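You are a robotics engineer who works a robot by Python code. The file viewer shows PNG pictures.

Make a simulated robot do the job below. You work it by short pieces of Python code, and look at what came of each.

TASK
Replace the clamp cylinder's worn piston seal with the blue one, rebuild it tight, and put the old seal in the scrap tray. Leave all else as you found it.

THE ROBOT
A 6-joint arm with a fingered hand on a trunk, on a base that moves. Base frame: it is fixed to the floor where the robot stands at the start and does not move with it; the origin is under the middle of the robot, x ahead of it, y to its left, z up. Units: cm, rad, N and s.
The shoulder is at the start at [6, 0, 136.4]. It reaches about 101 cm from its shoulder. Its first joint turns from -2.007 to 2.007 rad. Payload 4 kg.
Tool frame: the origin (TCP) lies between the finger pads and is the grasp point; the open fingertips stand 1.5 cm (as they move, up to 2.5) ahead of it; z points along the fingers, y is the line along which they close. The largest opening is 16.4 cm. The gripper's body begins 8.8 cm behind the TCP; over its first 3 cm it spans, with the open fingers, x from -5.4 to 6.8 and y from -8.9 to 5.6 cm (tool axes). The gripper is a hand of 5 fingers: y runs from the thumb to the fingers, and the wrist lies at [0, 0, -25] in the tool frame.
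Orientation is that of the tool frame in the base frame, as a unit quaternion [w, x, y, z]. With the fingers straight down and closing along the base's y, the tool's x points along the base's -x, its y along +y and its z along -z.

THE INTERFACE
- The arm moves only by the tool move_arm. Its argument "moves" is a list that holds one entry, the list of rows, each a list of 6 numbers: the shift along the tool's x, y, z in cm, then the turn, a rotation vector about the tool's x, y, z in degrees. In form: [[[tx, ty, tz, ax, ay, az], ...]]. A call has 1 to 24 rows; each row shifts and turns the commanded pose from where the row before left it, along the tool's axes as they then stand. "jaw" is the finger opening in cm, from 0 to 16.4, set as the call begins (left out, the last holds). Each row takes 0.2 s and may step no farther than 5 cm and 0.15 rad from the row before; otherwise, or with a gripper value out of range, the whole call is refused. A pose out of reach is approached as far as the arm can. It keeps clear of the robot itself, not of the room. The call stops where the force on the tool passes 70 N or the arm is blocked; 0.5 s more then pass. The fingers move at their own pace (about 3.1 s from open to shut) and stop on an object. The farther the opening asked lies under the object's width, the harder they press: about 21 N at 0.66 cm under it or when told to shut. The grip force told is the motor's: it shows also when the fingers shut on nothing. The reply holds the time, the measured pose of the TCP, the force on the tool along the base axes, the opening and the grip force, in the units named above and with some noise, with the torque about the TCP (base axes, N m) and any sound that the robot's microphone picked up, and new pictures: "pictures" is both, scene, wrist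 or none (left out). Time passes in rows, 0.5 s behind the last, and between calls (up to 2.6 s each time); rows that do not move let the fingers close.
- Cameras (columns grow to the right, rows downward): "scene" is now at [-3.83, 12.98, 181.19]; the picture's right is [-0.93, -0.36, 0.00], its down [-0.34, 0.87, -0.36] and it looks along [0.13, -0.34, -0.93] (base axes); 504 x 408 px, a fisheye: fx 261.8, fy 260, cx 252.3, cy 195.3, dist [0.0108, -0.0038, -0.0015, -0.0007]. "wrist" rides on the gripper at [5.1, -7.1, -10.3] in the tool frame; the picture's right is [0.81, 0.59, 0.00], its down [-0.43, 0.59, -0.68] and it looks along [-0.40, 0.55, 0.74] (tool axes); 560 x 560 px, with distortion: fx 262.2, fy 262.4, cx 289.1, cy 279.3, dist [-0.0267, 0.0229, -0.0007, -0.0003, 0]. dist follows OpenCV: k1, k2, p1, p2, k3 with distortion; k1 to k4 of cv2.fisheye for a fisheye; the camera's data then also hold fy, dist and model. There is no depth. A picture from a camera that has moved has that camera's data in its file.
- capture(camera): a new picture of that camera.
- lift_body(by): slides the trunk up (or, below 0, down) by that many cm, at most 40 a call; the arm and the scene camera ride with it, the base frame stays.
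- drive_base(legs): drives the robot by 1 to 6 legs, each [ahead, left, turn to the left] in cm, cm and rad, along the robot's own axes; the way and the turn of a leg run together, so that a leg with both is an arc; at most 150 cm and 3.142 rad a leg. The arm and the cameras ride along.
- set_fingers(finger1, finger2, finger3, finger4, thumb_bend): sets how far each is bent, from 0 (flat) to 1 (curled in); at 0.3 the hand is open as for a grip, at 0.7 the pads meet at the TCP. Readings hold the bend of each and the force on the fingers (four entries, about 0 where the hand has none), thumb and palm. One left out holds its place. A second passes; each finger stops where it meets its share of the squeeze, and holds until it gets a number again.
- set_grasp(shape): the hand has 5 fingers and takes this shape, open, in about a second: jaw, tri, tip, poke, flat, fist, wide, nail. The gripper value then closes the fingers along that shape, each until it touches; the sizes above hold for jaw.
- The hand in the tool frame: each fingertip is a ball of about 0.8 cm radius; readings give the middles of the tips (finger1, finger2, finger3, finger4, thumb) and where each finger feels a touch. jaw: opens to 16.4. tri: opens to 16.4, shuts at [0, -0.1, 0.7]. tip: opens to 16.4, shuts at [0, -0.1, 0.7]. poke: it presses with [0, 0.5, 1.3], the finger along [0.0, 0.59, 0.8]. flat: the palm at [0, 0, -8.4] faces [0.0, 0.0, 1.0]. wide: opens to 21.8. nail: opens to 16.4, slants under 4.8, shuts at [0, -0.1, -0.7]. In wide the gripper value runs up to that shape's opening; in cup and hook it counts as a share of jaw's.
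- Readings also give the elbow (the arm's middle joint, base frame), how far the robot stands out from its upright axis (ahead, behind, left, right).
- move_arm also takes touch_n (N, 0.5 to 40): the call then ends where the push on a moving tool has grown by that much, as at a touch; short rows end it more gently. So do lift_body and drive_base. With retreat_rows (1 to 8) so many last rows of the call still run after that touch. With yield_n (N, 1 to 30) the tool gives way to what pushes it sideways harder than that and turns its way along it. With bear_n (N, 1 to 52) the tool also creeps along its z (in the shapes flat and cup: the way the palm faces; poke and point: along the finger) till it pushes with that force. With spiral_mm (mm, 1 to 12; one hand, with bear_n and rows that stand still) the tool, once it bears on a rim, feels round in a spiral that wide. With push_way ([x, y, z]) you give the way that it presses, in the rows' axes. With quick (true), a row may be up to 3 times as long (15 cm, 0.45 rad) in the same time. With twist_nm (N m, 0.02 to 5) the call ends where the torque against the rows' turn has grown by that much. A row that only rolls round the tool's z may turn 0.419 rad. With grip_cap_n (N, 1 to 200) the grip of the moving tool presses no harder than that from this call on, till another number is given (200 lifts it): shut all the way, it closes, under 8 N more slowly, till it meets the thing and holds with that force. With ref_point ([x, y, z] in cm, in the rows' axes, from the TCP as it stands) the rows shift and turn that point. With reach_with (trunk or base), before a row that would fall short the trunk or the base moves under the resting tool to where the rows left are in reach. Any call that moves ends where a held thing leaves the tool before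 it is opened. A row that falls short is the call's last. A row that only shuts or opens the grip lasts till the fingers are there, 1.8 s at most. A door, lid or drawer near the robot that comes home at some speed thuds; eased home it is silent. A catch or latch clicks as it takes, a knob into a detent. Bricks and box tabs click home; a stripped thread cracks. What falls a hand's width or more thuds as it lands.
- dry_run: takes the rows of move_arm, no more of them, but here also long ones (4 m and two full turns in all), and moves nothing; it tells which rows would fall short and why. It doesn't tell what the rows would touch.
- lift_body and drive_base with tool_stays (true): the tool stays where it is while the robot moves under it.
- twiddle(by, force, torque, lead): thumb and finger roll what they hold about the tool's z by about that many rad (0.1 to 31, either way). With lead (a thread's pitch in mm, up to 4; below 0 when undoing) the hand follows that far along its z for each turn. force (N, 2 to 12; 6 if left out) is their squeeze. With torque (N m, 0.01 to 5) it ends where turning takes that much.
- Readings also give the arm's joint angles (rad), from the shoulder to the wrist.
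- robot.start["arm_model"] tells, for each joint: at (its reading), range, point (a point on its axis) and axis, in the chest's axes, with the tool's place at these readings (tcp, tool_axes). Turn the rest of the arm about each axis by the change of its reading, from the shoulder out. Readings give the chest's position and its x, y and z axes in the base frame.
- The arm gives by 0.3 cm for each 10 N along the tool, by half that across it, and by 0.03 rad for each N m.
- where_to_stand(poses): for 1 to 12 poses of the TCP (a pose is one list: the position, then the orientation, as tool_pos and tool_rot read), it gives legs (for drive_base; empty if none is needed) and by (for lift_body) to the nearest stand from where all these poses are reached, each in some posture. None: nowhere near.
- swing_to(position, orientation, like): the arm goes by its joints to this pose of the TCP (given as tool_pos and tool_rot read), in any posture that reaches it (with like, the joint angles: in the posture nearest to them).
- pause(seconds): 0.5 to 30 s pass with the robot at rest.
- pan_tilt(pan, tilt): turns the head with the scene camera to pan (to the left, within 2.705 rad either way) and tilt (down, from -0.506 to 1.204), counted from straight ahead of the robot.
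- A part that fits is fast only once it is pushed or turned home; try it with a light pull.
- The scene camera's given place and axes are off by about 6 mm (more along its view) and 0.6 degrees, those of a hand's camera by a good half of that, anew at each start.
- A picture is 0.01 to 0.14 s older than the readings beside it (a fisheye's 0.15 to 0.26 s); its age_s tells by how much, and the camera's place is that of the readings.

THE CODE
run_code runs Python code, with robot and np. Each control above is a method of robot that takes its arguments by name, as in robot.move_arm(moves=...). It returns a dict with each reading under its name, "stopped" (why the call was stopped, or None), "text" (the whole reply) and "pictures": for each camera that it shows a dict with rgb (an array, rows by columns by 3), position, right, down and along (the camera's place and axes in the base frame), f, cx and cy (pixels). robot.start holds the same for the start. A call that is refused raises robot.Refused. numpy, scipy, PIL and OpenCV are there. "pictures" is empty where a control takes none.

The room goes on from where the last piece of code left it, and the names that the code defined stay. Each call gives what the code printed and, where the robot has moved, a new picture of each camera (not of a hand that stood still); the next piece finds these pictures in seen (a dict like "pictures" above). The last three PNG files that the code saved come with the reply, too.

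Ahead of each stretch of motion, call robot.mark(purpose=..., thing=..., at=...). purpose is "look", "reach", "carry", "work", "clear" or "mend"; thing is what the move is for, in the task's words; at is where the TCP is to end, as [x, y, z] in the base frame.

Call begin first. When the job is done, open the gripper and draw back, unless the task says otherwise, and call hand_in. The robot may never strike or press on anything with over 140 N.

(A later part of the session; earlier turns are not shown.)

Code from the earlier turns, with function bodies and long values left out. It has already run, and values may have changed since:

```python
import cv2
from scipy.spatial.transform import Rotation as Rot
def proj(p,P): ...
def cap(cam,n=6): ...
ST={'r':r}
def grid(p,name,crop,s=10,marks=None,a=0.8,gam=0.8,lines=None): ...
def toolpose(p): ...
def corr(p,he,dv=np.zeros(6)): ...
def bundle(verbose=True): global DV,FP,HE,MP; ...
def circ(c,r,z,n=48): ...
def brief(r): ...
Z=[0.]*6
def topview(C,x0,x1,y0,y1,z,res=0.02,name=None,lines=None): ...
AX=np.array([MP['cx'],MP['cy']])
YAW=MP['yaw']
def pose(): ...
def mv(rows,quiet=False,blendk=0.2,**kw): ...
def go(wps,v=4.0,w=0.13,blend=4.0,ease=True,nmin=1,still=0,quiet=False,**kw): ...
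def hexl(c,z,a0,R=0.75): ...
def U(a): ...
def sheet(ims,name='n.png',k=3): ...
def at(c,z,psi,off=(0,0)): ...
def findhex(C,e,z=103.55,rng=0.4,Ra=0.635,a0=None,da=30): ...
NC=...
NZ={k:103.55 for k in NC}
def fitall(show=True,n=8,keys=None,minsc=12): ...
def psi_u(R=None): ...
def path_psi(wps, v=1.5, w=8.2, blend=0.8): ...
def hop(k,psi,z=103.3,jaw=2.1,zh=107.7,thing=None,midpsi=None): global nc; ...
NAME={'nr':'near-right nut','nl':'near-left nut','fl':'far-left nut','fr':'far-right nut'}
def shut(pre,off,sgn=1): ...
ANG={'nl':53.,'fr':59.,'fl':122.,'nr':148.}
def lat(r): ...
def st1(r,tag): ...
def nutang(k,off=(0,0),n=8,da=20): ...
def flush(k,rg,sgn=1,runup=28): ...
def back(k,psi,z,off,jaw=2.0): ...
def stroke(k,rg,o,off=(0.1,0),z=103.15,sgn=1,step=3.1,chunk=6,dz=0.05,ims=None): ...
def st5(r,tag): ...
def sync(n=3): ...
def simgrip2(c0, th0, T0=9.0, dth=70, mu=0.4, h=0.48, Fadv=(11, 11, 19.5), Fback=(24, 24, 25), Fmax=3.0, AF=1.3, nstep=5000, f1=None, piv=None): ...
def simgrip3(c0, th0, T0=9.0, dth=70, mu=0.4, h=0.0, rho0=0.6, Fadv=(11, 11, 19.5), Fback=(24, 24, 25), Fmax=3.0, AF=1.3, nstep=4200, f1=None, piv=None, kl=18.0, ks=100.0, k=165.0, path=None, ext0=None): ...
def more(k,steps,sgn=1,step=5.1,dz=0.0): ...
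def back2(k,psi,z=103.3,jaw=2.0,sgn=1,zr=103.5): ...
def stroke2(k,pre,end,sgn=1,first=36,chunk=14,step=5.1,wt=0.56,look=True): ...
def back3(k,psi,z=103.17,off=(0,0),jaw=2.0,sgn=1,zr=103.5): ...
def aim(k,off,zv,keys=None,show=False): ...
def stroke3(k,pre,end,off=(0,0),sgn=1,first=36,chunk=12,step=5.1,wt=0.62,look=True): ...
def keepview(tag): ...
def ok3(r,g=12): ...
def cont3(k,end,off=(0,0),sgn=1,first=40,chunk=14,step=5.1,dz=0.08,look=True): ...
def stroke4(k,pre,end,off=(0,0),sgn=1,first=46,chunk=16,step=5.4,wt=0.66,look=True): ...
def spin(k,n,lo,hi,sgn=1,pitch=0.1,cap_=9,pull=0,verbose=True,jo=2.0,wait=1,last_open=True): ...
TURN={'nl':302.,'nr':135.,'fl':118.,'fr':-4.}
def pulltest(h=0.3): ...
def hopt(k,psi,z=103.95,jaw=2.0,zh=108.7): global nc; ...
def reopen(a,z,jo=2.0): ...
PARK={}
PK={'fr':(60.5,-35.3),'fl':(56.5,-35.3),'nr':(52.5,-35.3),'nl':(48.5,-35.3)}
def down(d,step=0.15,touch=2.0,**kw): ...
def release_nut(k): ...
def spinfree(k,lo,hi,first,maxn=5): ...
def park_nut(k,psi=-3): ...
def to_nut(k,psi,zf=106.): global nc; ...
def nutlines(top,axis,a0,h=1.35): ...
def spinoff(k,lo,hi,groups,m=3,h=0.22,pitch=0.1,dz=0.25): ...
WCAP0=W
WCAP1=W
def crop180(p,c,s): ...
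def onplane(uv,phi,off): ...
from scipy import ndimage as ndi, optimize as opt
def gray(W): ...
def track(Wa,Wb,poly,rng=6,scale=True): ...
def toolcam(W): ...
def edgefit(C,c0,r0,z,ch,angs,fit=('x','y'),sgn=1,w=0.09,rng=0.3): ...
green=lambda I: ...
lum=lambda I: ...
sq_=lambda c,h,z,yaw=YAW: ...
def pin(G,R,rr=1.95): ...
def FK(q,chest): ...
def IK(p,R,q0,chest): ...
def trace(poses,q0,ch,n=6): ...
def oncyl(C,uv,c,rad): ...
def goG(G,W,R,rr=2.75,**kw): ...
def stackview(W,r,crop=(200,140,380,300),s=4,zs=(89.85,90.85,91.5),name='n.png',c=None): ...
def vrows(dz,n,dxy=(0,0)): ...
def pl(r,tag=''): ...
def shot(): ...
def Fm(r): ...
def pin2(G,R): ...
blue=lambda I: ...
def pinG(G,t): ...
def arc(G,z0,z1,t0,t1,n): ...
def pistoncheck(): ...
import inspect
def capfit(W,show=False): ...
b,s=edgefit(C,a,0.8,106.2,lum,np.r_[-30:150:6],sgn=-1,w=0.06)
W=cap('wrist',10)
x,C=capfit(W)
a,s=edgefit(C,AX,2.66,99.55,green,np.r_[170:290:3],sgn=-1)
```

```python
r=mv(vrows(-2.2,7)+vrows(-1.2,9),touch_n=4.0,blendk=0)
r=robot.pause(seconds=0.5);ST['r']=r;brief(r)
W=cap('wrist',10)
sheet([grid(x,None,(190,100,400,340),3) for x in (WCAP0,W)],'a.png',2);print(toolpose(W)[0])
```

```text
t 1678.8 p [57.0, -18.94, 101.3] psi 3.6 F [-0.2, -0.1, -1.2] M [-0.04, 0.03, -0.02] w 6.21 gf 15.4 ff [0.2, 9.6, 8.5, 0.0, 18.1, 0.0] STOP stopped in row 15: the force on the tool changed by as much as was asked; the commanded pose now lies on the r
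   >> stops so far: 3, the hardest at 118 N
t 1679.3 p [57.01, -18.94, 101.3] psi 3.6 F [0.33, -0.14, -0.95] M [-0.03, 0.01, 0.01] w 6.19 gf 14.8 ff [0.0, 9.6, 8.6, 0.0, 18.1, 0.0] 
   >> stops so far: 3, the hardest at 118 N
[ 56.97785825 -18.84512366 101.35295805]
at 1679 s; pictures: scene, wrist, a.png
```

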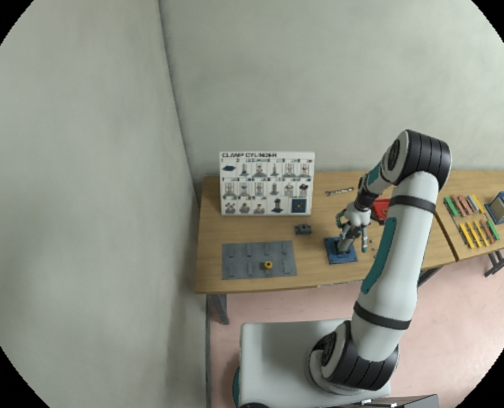

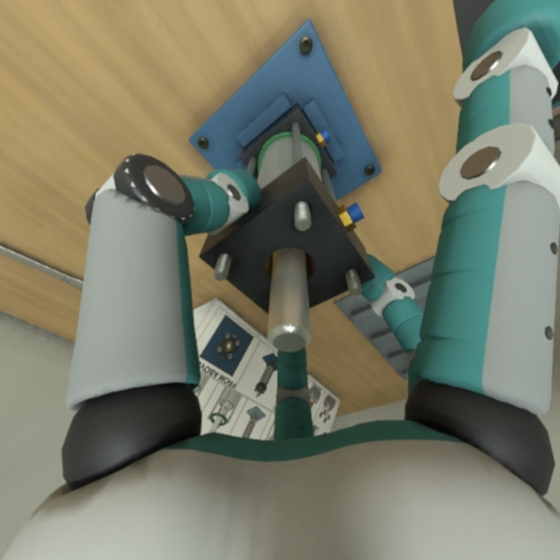

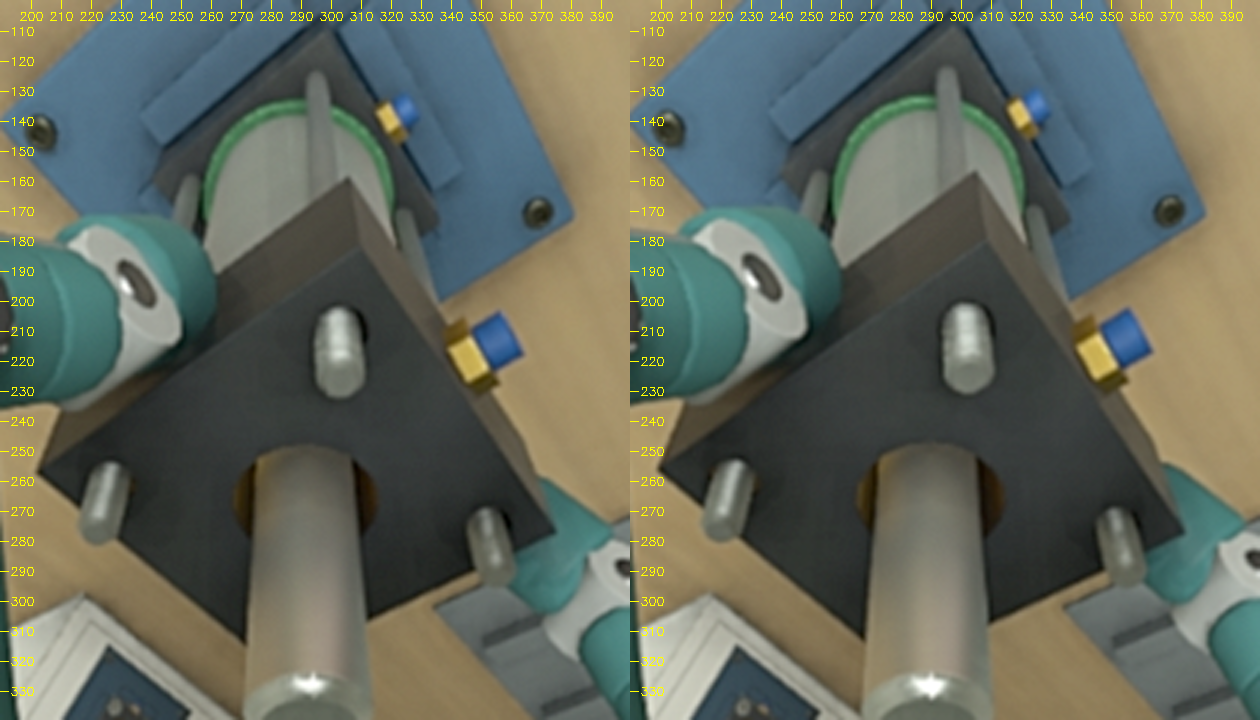

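```python
robot.mark(purpose="work", thing="front cap, press home", at=[57.0,-18.94,101.2])
r=mv(vrows(-0.6,6),touch_n=7.0,blendk=0)
W=cap('wrist',10)
print(toolpose(W)[0])
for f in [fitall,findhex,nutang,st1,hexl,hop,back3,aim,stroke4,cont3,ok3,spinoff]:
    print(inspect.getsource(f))
print({k:{a:(b if not isinstance(b,dict) else '..') for a,b in v.items()} for k,v in PARK.items()},PK,NC,NZ,ANG,TURN)
```

```text
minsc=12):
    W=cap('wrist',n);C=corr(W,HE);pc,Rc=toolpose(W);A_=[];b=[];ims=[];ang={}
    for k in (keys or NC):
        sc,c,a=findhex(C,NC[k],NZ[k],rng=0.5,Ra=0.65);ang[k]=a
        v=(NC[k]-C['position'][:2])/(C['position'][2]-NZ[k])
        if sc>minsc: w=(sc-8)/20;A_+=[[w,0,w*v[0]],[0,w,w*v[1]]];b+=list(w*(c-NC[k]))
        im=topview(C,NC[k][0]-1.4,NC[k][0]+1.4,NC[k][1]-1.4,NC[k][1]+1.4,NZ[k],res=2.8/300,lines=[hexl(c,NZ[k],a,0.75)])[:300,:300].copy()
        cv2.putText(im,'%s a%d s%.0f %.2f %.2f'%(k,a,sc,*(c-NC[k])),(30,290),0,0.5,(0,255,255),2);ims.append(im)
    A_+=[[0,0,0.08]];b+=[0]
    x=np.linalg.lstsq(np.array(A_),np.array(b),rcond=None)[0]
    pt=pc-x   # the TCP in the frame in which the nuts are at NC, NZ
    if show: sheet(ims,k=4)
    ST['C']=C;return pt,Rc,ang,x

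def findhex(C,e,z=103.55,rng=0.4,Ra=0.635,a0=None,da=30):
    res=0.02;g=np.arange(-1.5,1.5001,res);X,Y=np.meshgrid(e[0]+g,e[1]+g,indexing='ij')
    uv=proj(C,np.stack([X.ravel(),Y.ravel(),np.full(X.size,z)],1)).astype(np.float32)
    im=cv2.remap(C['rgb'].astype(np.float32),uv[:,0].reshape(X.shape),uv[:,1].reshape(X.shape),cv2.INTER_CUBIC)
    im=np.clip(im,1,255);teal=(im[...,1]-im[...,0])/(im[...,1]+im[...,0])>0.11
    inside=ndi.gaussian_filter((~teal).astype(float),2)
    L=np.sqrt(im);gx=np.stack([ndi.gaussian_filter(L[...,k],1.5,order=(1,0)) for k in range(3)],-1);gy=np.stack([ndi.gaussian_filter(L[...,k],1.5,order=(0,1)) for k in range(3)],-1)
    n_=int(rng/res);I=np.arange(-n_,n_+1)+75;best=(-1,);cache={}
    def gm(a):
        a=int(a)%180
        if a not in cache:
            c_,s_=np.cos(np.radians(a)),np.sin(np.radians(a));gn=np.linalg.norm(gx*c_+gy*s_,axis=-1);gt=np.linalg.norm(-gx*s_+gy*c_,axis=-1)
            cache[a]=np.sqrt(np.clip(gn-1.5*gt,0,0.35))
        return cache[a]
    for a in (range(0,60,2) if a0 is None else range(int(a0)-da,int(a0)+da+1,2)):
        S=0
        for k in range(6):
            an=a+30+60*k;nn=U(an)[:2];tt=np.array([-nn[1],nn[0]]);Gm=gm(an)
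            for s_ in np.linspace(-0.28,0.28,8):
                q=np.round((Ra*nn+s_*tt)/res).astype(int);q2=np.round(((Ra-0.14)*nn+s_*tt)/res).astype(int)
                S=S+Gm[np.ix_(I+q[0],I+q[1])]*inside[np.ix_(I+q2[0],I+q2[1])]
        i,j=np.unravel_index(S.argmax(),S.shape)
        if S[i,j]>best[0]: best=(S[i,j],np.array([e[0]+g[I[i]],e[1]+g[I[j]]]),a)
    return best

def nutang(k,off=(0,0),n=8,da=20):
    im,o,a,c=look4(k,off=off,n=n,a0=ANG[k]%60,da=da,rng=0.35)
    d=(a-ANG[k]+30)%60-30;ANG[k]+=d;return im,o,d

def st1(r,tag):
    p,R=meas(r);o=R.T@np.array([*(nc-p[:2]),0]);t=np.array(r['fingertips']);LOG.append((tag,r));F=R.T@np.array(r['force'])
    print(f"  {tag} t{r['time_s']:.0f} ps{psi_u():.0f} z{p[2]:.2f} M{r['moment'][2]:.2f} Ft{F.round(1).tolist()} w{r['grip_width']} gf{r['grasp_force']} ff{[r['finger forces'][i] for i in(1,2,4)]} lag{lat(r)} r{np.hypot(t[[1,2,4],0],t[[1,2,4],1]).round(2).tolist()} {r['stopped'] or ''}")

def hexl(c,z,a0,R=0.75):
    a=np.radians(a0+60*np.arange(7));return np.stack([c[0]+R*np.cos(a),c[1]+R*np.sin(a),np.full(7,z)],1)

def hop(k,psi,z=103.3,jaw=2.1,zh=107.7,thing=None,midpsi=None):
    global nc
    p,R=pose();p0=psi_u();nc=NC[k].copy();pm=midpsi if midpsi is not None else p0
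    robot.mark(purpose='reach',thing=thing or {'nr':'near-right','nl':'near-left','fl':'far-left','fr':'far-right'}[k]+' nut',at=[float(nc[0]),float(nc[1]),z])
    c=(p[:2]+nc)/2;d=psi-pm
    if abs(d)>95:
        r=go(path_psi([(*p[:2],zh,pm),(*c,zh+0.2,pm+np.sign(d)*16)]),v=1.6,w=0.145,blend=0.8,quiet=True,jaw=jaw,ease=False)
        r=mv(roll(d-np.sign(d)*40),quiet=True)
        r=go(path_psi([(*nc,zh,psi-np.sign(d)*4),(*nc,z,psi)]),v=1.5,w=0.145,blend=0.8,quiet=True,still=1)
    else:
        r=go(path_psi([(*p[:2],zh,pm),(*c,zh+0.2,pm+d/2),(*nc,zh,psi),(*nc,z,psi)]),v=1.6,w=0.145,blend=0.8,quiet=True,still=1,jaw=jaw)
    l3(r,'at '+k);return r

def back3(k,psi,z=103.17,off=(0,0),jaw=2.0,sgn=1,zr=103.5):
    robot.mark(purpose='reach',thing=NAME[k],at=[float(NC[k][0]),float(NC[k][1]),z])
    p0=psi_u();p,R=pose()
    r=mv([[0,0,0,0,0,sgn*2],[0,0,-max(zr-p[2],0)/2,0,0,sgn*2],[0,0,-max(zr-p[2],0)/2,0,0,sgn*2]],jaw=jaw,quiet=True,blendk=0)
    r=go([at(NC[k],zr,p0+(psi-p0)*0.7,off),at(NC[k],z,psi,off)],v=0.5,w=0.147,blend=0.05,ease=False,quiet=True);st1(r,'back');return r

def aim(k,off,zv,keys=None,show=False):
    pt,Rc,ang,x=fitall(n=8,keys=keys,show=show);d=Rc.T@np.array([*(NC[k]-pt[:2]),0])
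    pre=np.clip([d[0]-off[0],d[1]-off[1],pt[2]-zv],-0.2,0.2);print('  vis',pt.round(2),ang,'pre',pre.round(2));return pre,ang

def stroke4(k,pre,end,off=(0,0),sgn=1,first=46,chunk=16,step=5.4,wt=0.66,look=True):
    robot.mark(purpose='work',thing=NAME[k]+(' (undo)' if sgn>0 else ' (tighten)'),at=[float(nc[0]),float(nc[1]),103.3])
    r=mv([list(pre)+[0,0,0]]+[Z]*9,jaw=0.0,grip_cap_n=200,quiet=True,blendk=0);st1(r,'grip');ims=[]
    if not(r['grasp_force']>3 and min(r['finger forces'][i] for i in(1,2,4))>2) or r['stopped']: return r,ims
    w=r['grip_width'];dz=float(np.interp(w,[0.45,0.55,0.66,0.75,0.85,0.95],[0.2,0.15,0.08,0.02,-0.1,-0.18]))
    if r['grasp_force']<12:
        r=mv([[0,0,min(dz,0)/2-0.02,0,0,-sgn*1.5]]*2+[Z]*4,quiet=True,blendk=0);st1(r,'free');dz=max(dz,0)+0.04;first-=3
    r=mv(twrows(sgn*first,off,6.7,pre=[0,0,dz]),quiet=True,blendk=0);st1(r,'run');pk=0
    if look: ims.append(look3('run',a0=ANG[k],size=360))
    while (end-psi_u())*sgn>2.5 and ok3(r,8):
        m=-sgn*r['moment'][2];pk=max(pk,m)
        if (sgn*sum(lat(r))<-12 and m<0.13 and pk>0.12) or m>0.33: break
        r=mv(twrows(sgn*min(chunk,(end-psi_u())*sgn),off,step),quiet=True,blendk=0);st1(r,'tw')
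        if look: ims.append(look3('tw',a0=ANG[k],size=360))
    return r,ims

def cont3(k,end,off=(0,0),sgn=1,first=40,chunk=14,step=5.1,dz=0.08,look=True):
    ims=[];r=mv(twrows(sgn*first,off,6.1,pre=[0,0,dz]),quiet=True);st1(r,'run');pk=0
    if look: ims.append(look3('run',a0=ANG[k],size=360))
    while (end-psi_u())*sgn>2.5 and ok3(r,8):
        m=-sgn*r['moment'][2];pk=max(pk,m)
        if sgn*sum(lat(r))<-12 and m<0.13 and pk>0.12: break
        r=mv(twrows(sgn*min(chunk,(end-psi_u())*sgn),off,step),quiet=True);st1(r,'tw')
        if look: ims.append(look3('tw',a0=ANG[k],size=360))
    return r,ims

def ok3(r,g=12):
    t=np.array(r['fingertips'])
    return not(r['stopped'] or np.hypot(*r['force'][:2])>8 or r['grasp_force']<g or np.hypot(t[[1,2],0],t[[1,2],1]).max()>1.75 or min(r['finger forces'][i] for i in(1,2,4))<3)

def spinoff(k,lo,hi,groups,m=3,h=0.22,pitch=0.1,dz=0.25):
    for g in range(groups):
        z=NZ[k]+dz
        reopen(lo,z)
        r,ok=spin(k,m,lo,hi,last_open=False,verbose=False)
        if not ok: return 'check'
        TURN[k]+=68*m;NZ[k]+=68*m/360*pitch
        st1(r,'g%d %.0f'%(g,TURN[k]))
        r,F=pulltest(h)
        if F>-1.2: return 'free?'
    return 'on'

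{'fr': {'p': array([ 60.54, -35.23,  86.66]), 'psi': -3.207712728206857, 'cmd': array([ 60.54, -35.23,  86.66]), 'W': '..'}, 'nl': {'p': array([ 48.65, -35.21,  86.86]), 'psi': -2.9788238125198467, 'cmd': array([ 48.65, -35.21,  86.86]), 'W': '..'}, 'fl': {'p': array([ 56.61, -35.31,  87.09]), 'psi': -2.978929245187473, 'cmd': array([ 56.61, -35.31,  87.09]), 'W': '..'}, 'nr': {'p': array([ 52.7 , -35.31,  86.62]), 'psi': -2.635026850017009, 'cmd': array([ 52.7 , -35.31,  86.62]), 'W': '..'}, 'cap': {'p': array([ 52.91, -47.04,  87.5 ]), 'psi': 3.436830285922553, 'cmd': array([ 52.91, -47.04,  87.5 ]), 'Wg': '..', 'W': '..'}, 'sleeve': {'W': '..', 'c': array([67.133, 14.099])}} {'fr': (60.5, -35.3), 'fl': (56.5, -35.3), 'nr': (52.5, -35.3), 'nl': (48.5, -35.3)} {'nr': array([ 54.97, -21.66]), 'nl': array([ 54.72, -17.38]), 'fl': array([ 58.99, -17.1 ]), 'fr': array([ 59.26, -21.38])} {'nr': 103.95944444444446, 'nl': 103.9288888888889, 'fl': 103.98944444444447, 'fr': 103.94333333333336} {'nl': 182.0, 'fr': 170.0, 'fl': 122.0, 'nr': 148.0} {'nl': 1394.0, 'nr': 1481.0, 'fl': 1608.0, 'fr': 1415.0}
at 1681 s; pictures: scene, wrist
```

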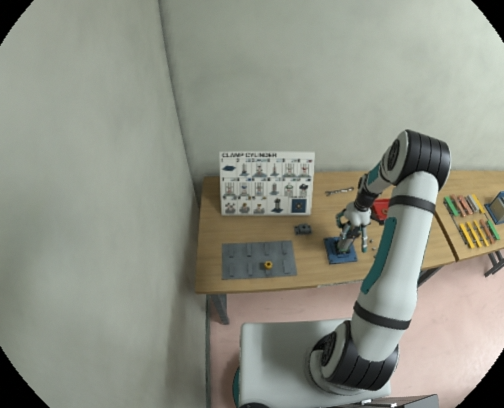

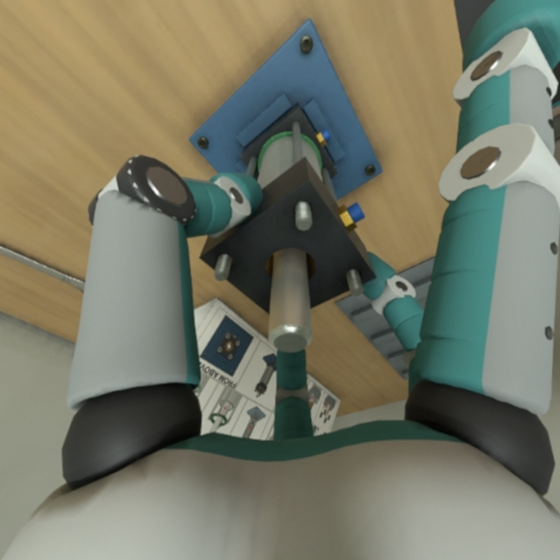

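```python
brief(ST['r']);print(toolpose(W)[0])
```

```text
t 1680.9 p [57.05, -18.92, 101.25] psi 3.6 F [0.0, 0.7, -0.2] M [-0.01, -0.02, 0.01] w 6.15 gf 15.1 ff [0.1, 8.1, 7.4, 0.0, 15.6, 0.0] STOP stopped in row 6: the force on the tool changed by as much as was asked; the commanded pose now lies on the ro
   >> stops so far: 3, the hardest at 118 N
[ 57.01496084 -18.834313   101.31220123]
at 1681 s; pictures: none, as the robot has not moved
```

```python
robot.mark(purpose="clear", thing="front cap", at=[57.0,-19.1,109.0])
r=mv([Z,Z,Z]+vrows(1.0,1)+vrows(6.8,4),jaw=8.2,blendk=0)
WST=cap('wrist',8);C=corr(WST,HE);print(toolpose(WST)[0])
x,C=capfit(WST) if False else (None,C)
grid(C,'a.png',(210,100,380,270),6,lines=[proj(C,circ(NC[k],0.3,103.45)) for k in NC]+[proj(C,sq_(AX,3.0,102.2))]);
robot.mark(purpose="reach", thing="far-right nut", at=[60.54,-35.25,86.65])
r=go(path_psi([(57.3,-20.5,109.6,3.2),(59.5,-31.0,109.5,0),(60.5,-35.3,101,-3),(60.5,-35.3,89.3,-3)]),v=3.2,w=0.13,blend=3,jaw=2.1,still=1)
W=cap('wrist',8);C=corr(W,HE);print(toolpose(W)[0])
NT={}
ims=[]
for k in ['fr','fl','nr','nl']:
    sc,c,a=findhex(C,np.array(PARK[k]['p'][:2]),86.45,rng=0.6,Ra=0.65);NT[k]=c;print(k,round(sc,1),c.round(2),a)
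    ims.append(topview(C,c[0]-1.4,c[0]+1.4,c[1]-1.4,c[1]+1.4,86.45,res=2.8/300,lines=[hexl(c,86.45,a,0.75)])[:300,:300])
sheet(ims,'b.png',4)
```

```text
t 1684.0 p [56.97, -18.91, 109.01] psi 3.6 F [0.2, 0.6, -0.3] M [0.02, 0.0, -0.01] w 8.28 gf 0.0 ff [0.0, 0.0, 0.0, 0.0, 0.0, 0.0] 
   >> stops so far: 3, the hardest at 118 N
[ 56.94388271 -18.88070615 108.98991081]
t 1687.7 p [60.54, -35.33, 89.22] psi -2.9 F [1.4, 0.3, -0.4] M [0.0, -0.01, 0.0] w 1.96 gf 0.0 ff [0.0, 0.0, 0.1, 0.0, 0.0, 0.0] 
   >> stops so far: 3, the hardest at 118 N
[ 60.46270482 -35.22459455  89.30236525]
fr 10.4 [ 60.66 -35.31] 40
fl 28.3 [ 56.37 -35.43] 22
nr 25.1 [ 52.5  -35.25] 2
nl 7.2 [ 48.35 -35.65] 42
at 1688 s; pictures: scene, wrist, a.png, b.png
```

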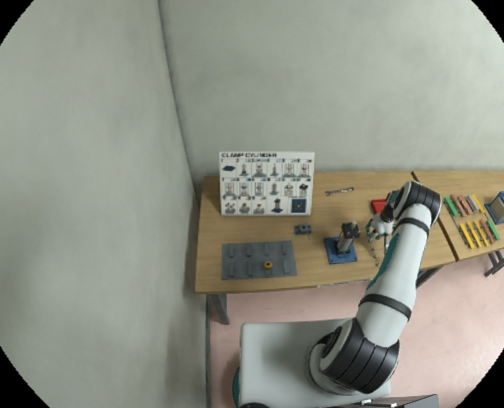

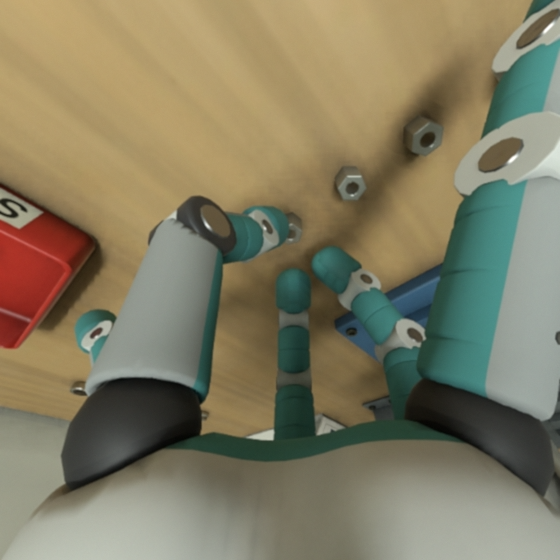

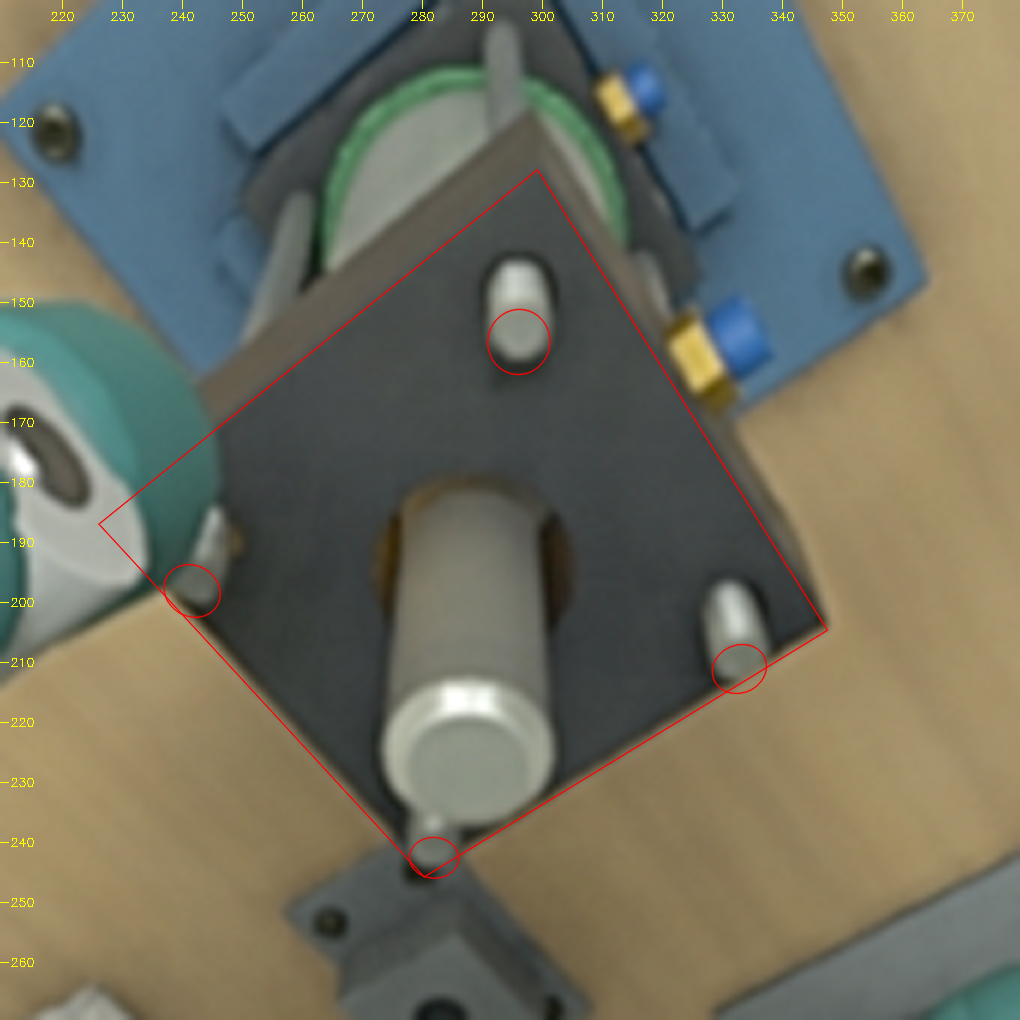

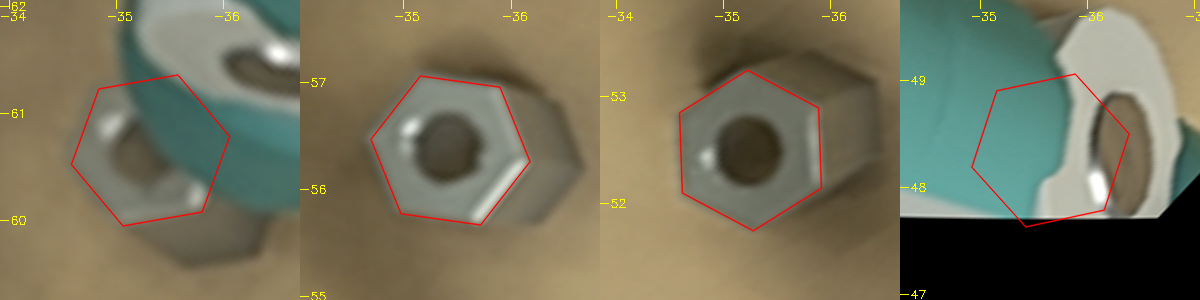

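```python
pc,Rc=toolpose(W);d=NT['fr']-pc[:2];p,R=pose()
r=go([(np.array([p[0]+d[0]*0.9,p[1]+d[1]*0.9,88.0]),R),(np.array([p[0]+d[0]*0.9,p[1]+d[1]*0.9,86.65]),R)],v=1.3,blend=0.5,quiet=True)
nc=NT['fr'].copy()
r=mv([Z]*4,jaw=0.0,grip_cap_n=9,quiet=True,blendk=0);st1(r,'grip');print(r['touch'])
W=cap('wrist',8);C=corr(W,HE);pc,Rc=toolpose(W);print(pc)
grid(C,'a.png',(250,215,340,300),8);
```

```text
grip t1691 ps-3 z86.72 M-0.01 Ft[0.1, 0.3, -0.3] w0.82 gf6.1 ff[3.5, 4.8, 6.4] lag[-3, -2] r[1.16, 1.38, 1.3] 
[None, [0.21, 0.55, 0.61], [-0.5, 0.61, 0.71], None, [-0.27, -0.68, 0.77]]
[ 60.60913051 -35.34446016  86.58117224]
at 1691 s; pictures: scene, wrist, a.png
```

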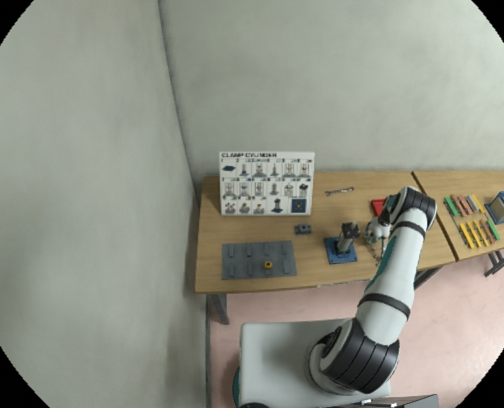

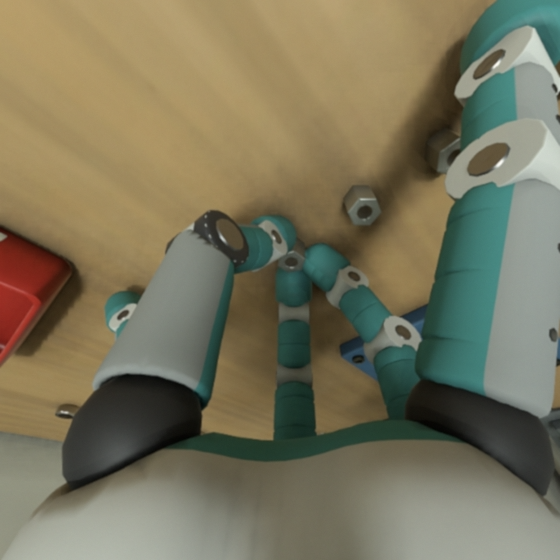

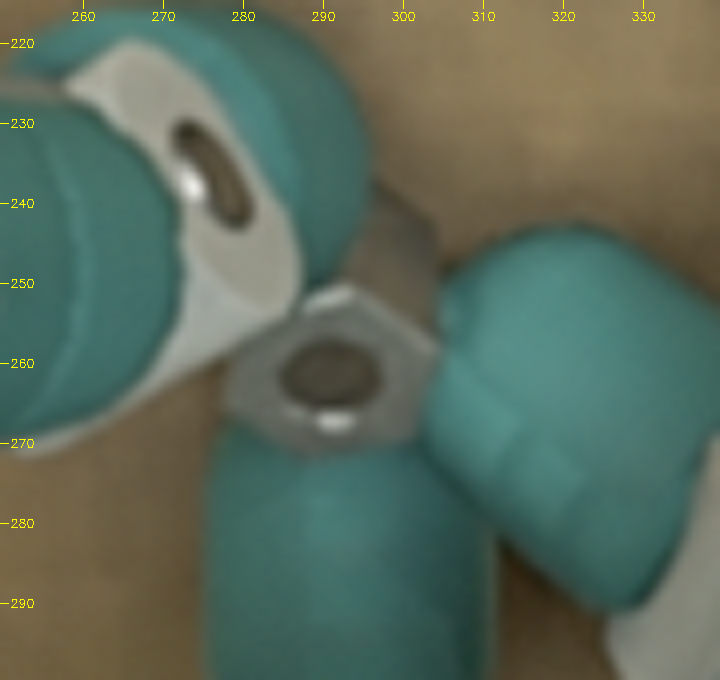

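```python
def carry_nut(k,psi,zf=105.7,off=(0,0)):
    global nc
    nc=NC[k].copy();p,R=pose();p0=psi_u();d=psi-p0
    robot.mark(purpose='carry',thing=NAME[k],at=[float(nc[0]),float(nc[1]),104.2])
    e=at(nc,zf,psi,off)[0]
    r=go(path_psi([(p[0],p[1],p[2]+3,p0+0.02*d),(p[0],p[1]-0.5,105.5,p0+0.35*d),((p[0]+nc[0])/2,-30.5,110.0,p0+0.65*d),(*e[:2],109.4,psi),(*e[:2],zf,psi)]),v=3.2,w=0.145,blend=1.5,quiet=True,still=2)
    st1(r,'over '+k);return r
def studpts(C,c,s,w=0.06):
    v=np.array(c)-C['position'][:2];v/=np.linalg.norm(v);n=np.array([-v[1],v[0]]);P=[]
    for z in np.linspace(102.45,103.25,6):
        for sg in(-1,1): P.append([*(c+sg*n*(0.3+s*w)),z])
    for a in np.radians(np.linspace(-70,70,8)):
        u=v*np.cos(a)+n*np.sin(a);P.append([*(c+u*(0.245+s*w)),103.45]);P.append([*(c-u*(0.3+s*w)),102.2])
    return np.array(P)
def fitstuds(W,keys,show=None,usez=True):
    C=corr(W,HE);pc,Rc=toolpose(W);rgb=C['rgb'].astype(np.float32)
    img=cv2.GaussianBlur(lum(rgb),(0,0),0.5)
    P={s:np.vstack([studpts(C,NC[k],s) for k in keys]) for s in(-1,1)}
    def sc(x):
        o=[]
        for s in(-1,1):
            uv=proj(C,P[s]+x);o.append(ndi.map_coordinates(img,[uv[:,1],uv[:,0]],order=3))
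        return -np.mean(np.tanh((o[0]-o[1])/35))+0.15*x[2]**2
    g=np.arange(-.4,.41,.08);best=min((sc(np.array([i,j,k])),i,j,k) for i in g for j in g for k in(-.1,0.,.1))
    x=np.array(best[1:]);o=opt.minimize(sc,x,method='Nelder-Mead',options=dict(initial_simplex=x+np.vstack([np.zeros(3),np.eye(3)*.05]),xatol=0.003,fatol=1e-4))
    return o.x,-o.fun,C,pc,Rc
r=carry_nut('fr',-16,off=(-0.1,0.0));print(r['touch'])
W=cap('wrist',10);x,s,C,pc,Rc=fitstuds(W,['nr','nl','fl']);print(x.round(2),s,pc.round(2))
grid(C,'a.png',(240,170,420,320),7,lines=[proj(C,circ(NC[k]+x[:2],0.245,103.45+x[2])) for k in NC]+[proj(C,sq_(AX+x[:2],3.0,102.2+x[2]))]);
```

```text
over fr t1694 ps-16 z105.76 M0.00 Ft[-0.6, 0.2, -0.9] w0.87 gf9.1 ff[4.3, 6.9, 8.9] lag[-1, 2] r[1.16, 1.31, 1.24] 
[None, [0.45, 0.62, 0.6], [-0.55, 0.4, 0.67], None, [-0.15, -0.77, 0.7]]
[-0.03 -0.09 -0.04] 0.4645011639265425 [ 59.05 -21.41 105.65]
at 1694 s; pictures: scene, wrist, a.png
```

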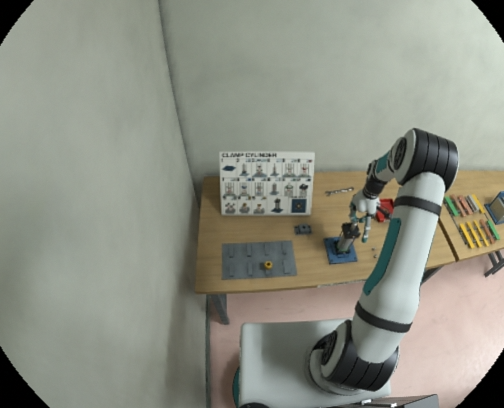

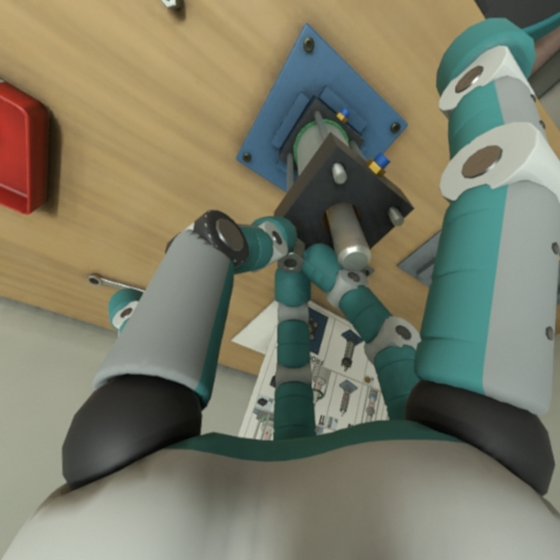

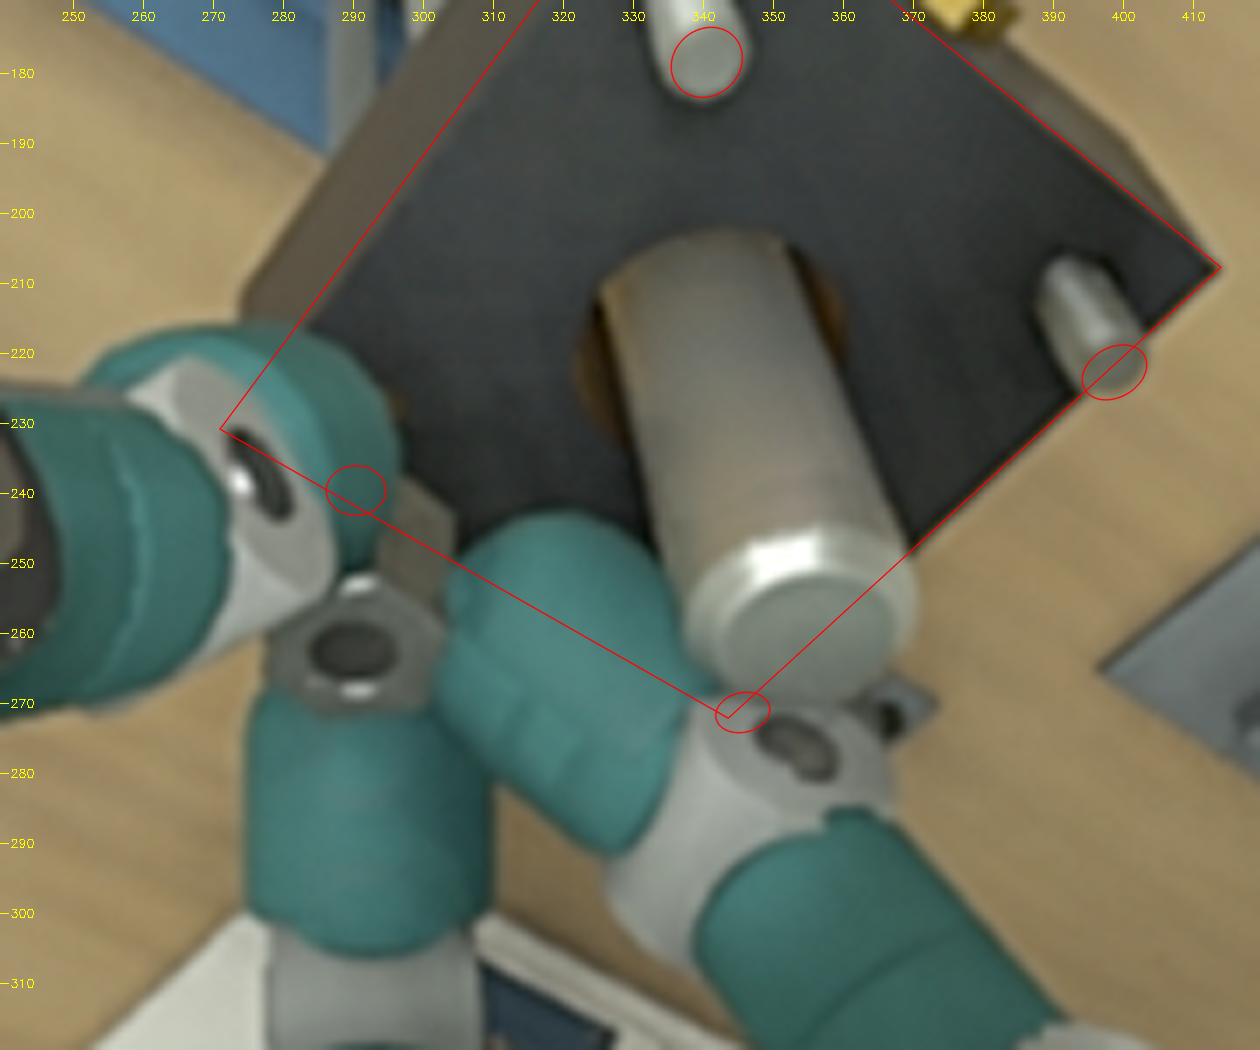

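```python
def nutlines(C,top,R,a0):
    L=[];a=np.radians(a0+60*np.arange(7));hx=np.stack([0.75*np.cos(a),0.75*np.sin(a),0*a],1)
    T=hx@R.T+top;B=(hx-[0,0,1.35])@R.T+top;L=[T,circ((0,0),0.35,0)@R.T+top]
    v=C['position']-top
    for i in range(6):
        n=R@U(a0+60*i+30)
        if n@v>0: L.append(np.array([T[i],B[i],B[i+1],T[i+1]]))
    return [proj(C,l) for l in L]
ims=[]
zt=pc[2]-0.17
sc,c,a=findhex(C,pc[:2]+[0.1,0],zt,rng=0.4,Ra=0.65);print(sc,c,a,Rc.T@np.r_[c-pc[:2],0])
sheet([grid(C,None,(270,228,315,280),14,gam=0.6),grid(C,None,(270,228,315,280),14,gam=0.6,lines=nutlines(C,np.r_[c,zt],np.eye(3),a))],'a.png',2)
```

```text
15.726047449695656 [ 59.26573197 -21.50867449] 24 [-0.2390337  -0.03553001  0.00071185]
Traceback (most recent call last):
  File "code414", line 12, in <module>
    sheet([grid(C,None,(270,228,315,280),14,gam=0.6),grid(C,None,(270,228,315,280),14,gam=0.6,lines=nutlines(C,np.r_[c,zt],np.eye(3),a))],'a.png',2)
                                                                                                    ~~~~~~~~^^^^^^^^^^^^^^^^^^^^^^^^^^^
  File "code414", line 6, in nutlines
    n=R@U(a0+60*i+30)
      ~^~~~~~~~~~~~~~
ValueError: matmul: Input operand 1 has a mismatch in its core dimension 0, with gufunc signature (n?,k),(k,m?)->(n?,m?) (size 2 is different from 3)
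at 1694 s; pictures: none, as the robot has not moved
```

```python
U3=lambda a:np.array([np.cos(np.radians(a)),np.sin(np.radians(a)),0.])
def nutlines(C,top,R,a0):
    L=[];a=np.radians(a0+60*np.arange(7));hx=np.stack([0.75*np.cos(a),0.75*np.sin(a),0*a],1)
    T=hx@R.T+top;B=(hx-[0,0,1.35])@R.T+top;L=[T,circ((0,0),0.35,0)@R.T+top]
    v=C['position']-top
    for i in range(6):
        n=R@U3(a0+60*i+30)
        if n@v>0: L.append(np.array([T[i],B[i],B[i+1],T[i+1]]))
    return [proj(C,l) for l in L]
sheet([grid(C,None,(270,228,315,280),14,gam=0.6),grid(C,None,(270,228,315,280),14,gam=0.6,lines=nutlines(C,np.r_[c,zt],np.eye(3),a))],'a.png',2)
```

```text
at 1694 s; pictures: a.png
```

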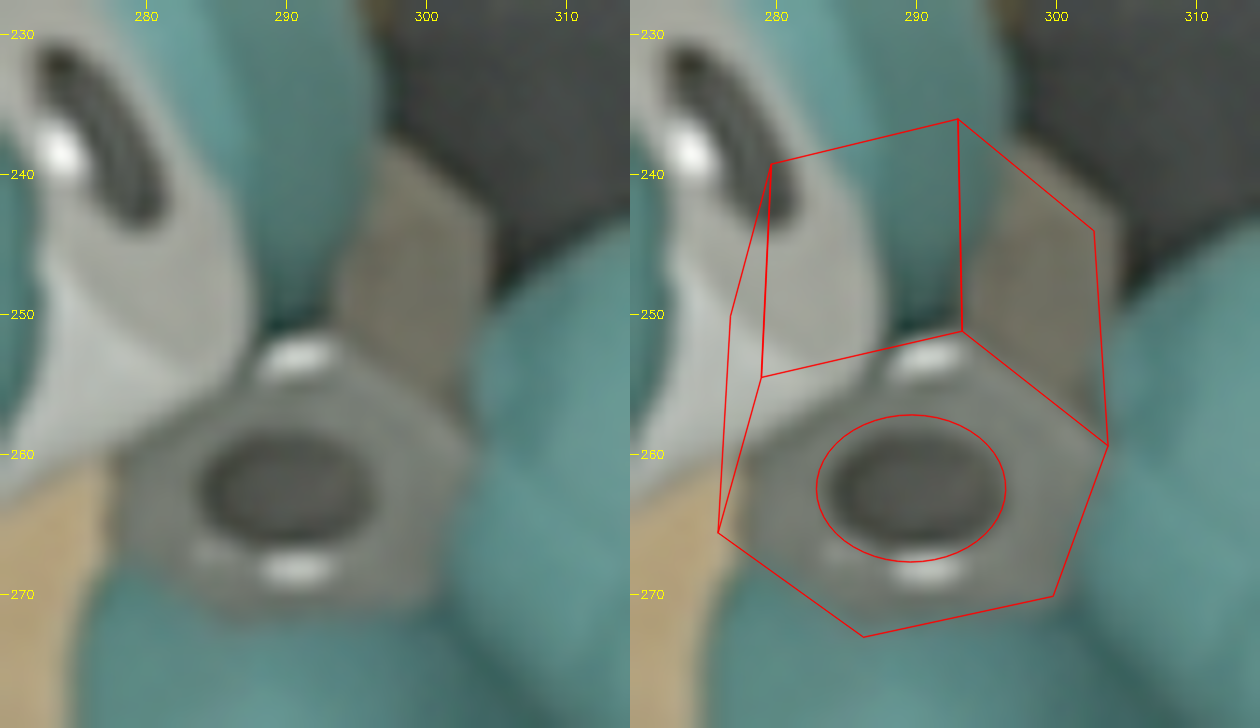

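```python
r=mv(vrows(-0.4,2,(0.15,0.07))+vrows(-1.25,9),touch_n=1.8,blendk=0,quiet=True);st1(r,'down');print(r['touch'])
W=cap('wrist',10);x,s,C,pc,Rc=fitstuds(W,['nr','nl']);print(x.round(2),s,pc.round(2))
sheet([grid(C,None,(270,228,315,280),14,gam=0.6),grid(C,None,(270,228,315,280),14,gam=0.6,lines=nutlines(C,np.r_[NC['fr']+x[:2],pc[2]-0.2],np.eye(3),24))],'a.png',2)
```

```text
down t1696 ps-16 z104.91 M-0.01 Ft[0.5, -1.1, 0.6] w0.88 gf9.3 ff[3.6, 7.2, 9.5] lag[-1, 2] r[1.16, 1.31, 1.24] stopped in row 7: the force on the tool changed by as much as was asked; the commanded pose now lies on the row's line, as far along as the tool got
[None, [0.24, 0.47, 0.67], [-0.57, 0.51, 0.64], None, [-0.14, -0.68, 0.72]]
[-0.02 -0.06  0.23] 0.6712285186698815 [ 59.24 -21.21 104.78]
at 1696 s; pictures: scene, wrist, a.png
```

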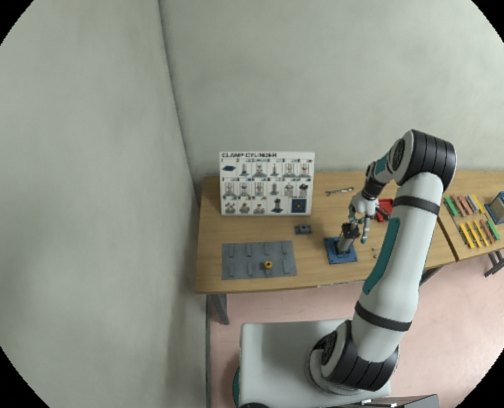

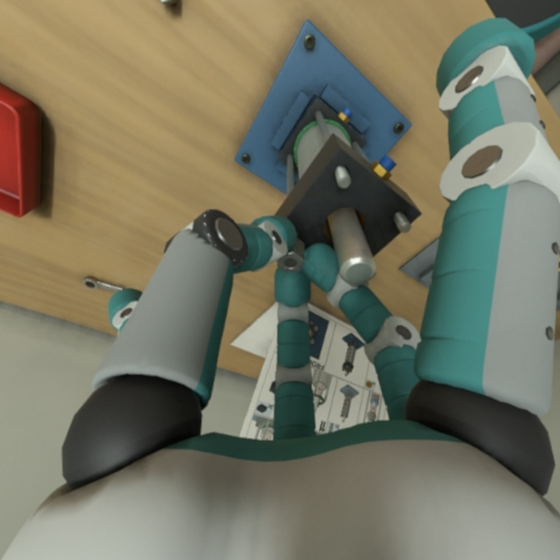

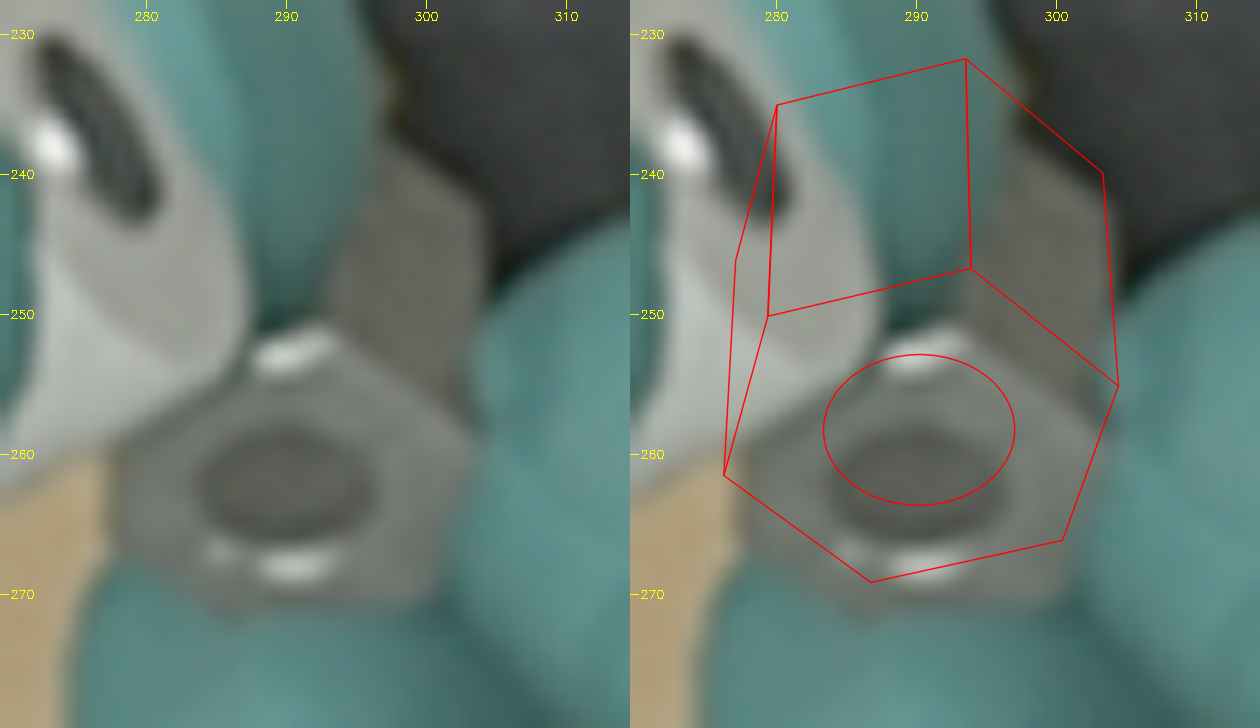

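```python
def capedges(C,s,w=0.07):
    P=[];S=sq_(AX,3.0+s*w,102.2)
    for i in range(4):
        for t in np.linspace(0.04,0.96,14): P.append(S[i]*(1-t)+S[i+1]*t)
    return np.array(P)
def rodpts(C,s,w=0.06):
    v=AX-C['position'][:2];v/=np.linalg.norm(v);n=np.array([-v[1],v[0]]);P=[]
    for z in np.linspace(102.8,106.0,8):
        for sg in(-1,1): P.append([*(AX+sg*n*(0.8+s*w)),z])
    return np.array(P)
def fitcyl(W,keys,yaw=False):
    C=corr(W,HE);pc,Rc=toolpose(W);rgb=C['rgb'].astype(np.float32)
    img=cv2.GaussianBlur(lum(rgb),(0,0),0.5);teal=cv2.dilate(((rgb[...,1]-rgb[...,0])/(rgb[...,1]+rgb[...,0]+1)>0.11).astype(np.uint8),np.ones((3,3)))
    Ps={s:np.vstack([studpts(C,NC[k],s) for k in keys]) for s in(-1,1)};Pc={s:capedges(C,-s) for s in(-1,1)}
    P={s:np.vstack([Ps[s],Pc[s]]) for s in(-1,1)};ns=len(Ps[1]);sc_=np.r_[np.full(ns,35.),np.full(len(Pc[1]),20.)]
    def sc(x):
        o=[];m=1
        for s in(-1,1):
            Q=P[s]
            if len(x)>3: Q=(Q-[*AX,0])@Rot.from_euler('z',x[3]*10,degrees=True).as_matrix().T+[*AX,0]
            uv=proj(C,Q+x[:3]);o.append(ndi.map_coordinates(img,[uv[:,1],uv[:,0]],order=3,prefilter=False));m=m*(1-ndi.map_coordinates(teal.astype(np.float32),[uv[:,1],uv[:,0]],order=1))
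        return -np.mean(m*np.tanh((o[0]-o[1])/sc_))
    g=np.arange(-.4,.41,.08);best=min((sc(np.array([i,j,k])),i,j,k) for i in g for j in g for k in(-.2,-.1,0.,.1,.2))
    x=np.array(best[1:]+((0.,) if yaw else ()));n=len(x)
    for it in range(2):
        o=opt.minimize(sc,x,method='Nelder-Mead',options=dict(initial_simplex=x+np.vstack([np.zeros(n),np.eye(n)*.05]),xatol=0.003,fatol=1e-4));x=o.x
    return o.x,-o.fun,C,pc,Rc
for Wx,ks in((WST,['nr','nl','fl']),(WCAP0,['nr','nl','fr']),(W,['nr','nl'])):
    x,s,C,pc,Rc=fitcyl(Wx,ks,True);print(x.round(2),round(s,2),pc.round(2))
grid(C,'a.png',(260,130,430,300),7,lines=[proj(C,circ(NC[k]+x[:2],0.245,103.45+x[2])) for k in NC]+[proj(C,sq_(AX+x[:2],3.0,102.2+x[2],YAW+10*x[3]))]+[proj(C,circ(AX+x[:2],0.62,106.4+x[2]))]);
```

```text
[-0.07 -0.06  0.03  0.03] 0.58 [ 56.94 -18.88 108.99]
[-0.01 -0.05 -0.01  0.  ] 0.51 [ 57.   -19.02 101.44]
[-0.02 -0.07  0.26 -0.01] 0.53 [ 59.24 -21.21 104.78]
at 1696 s; pictures: a.png
```

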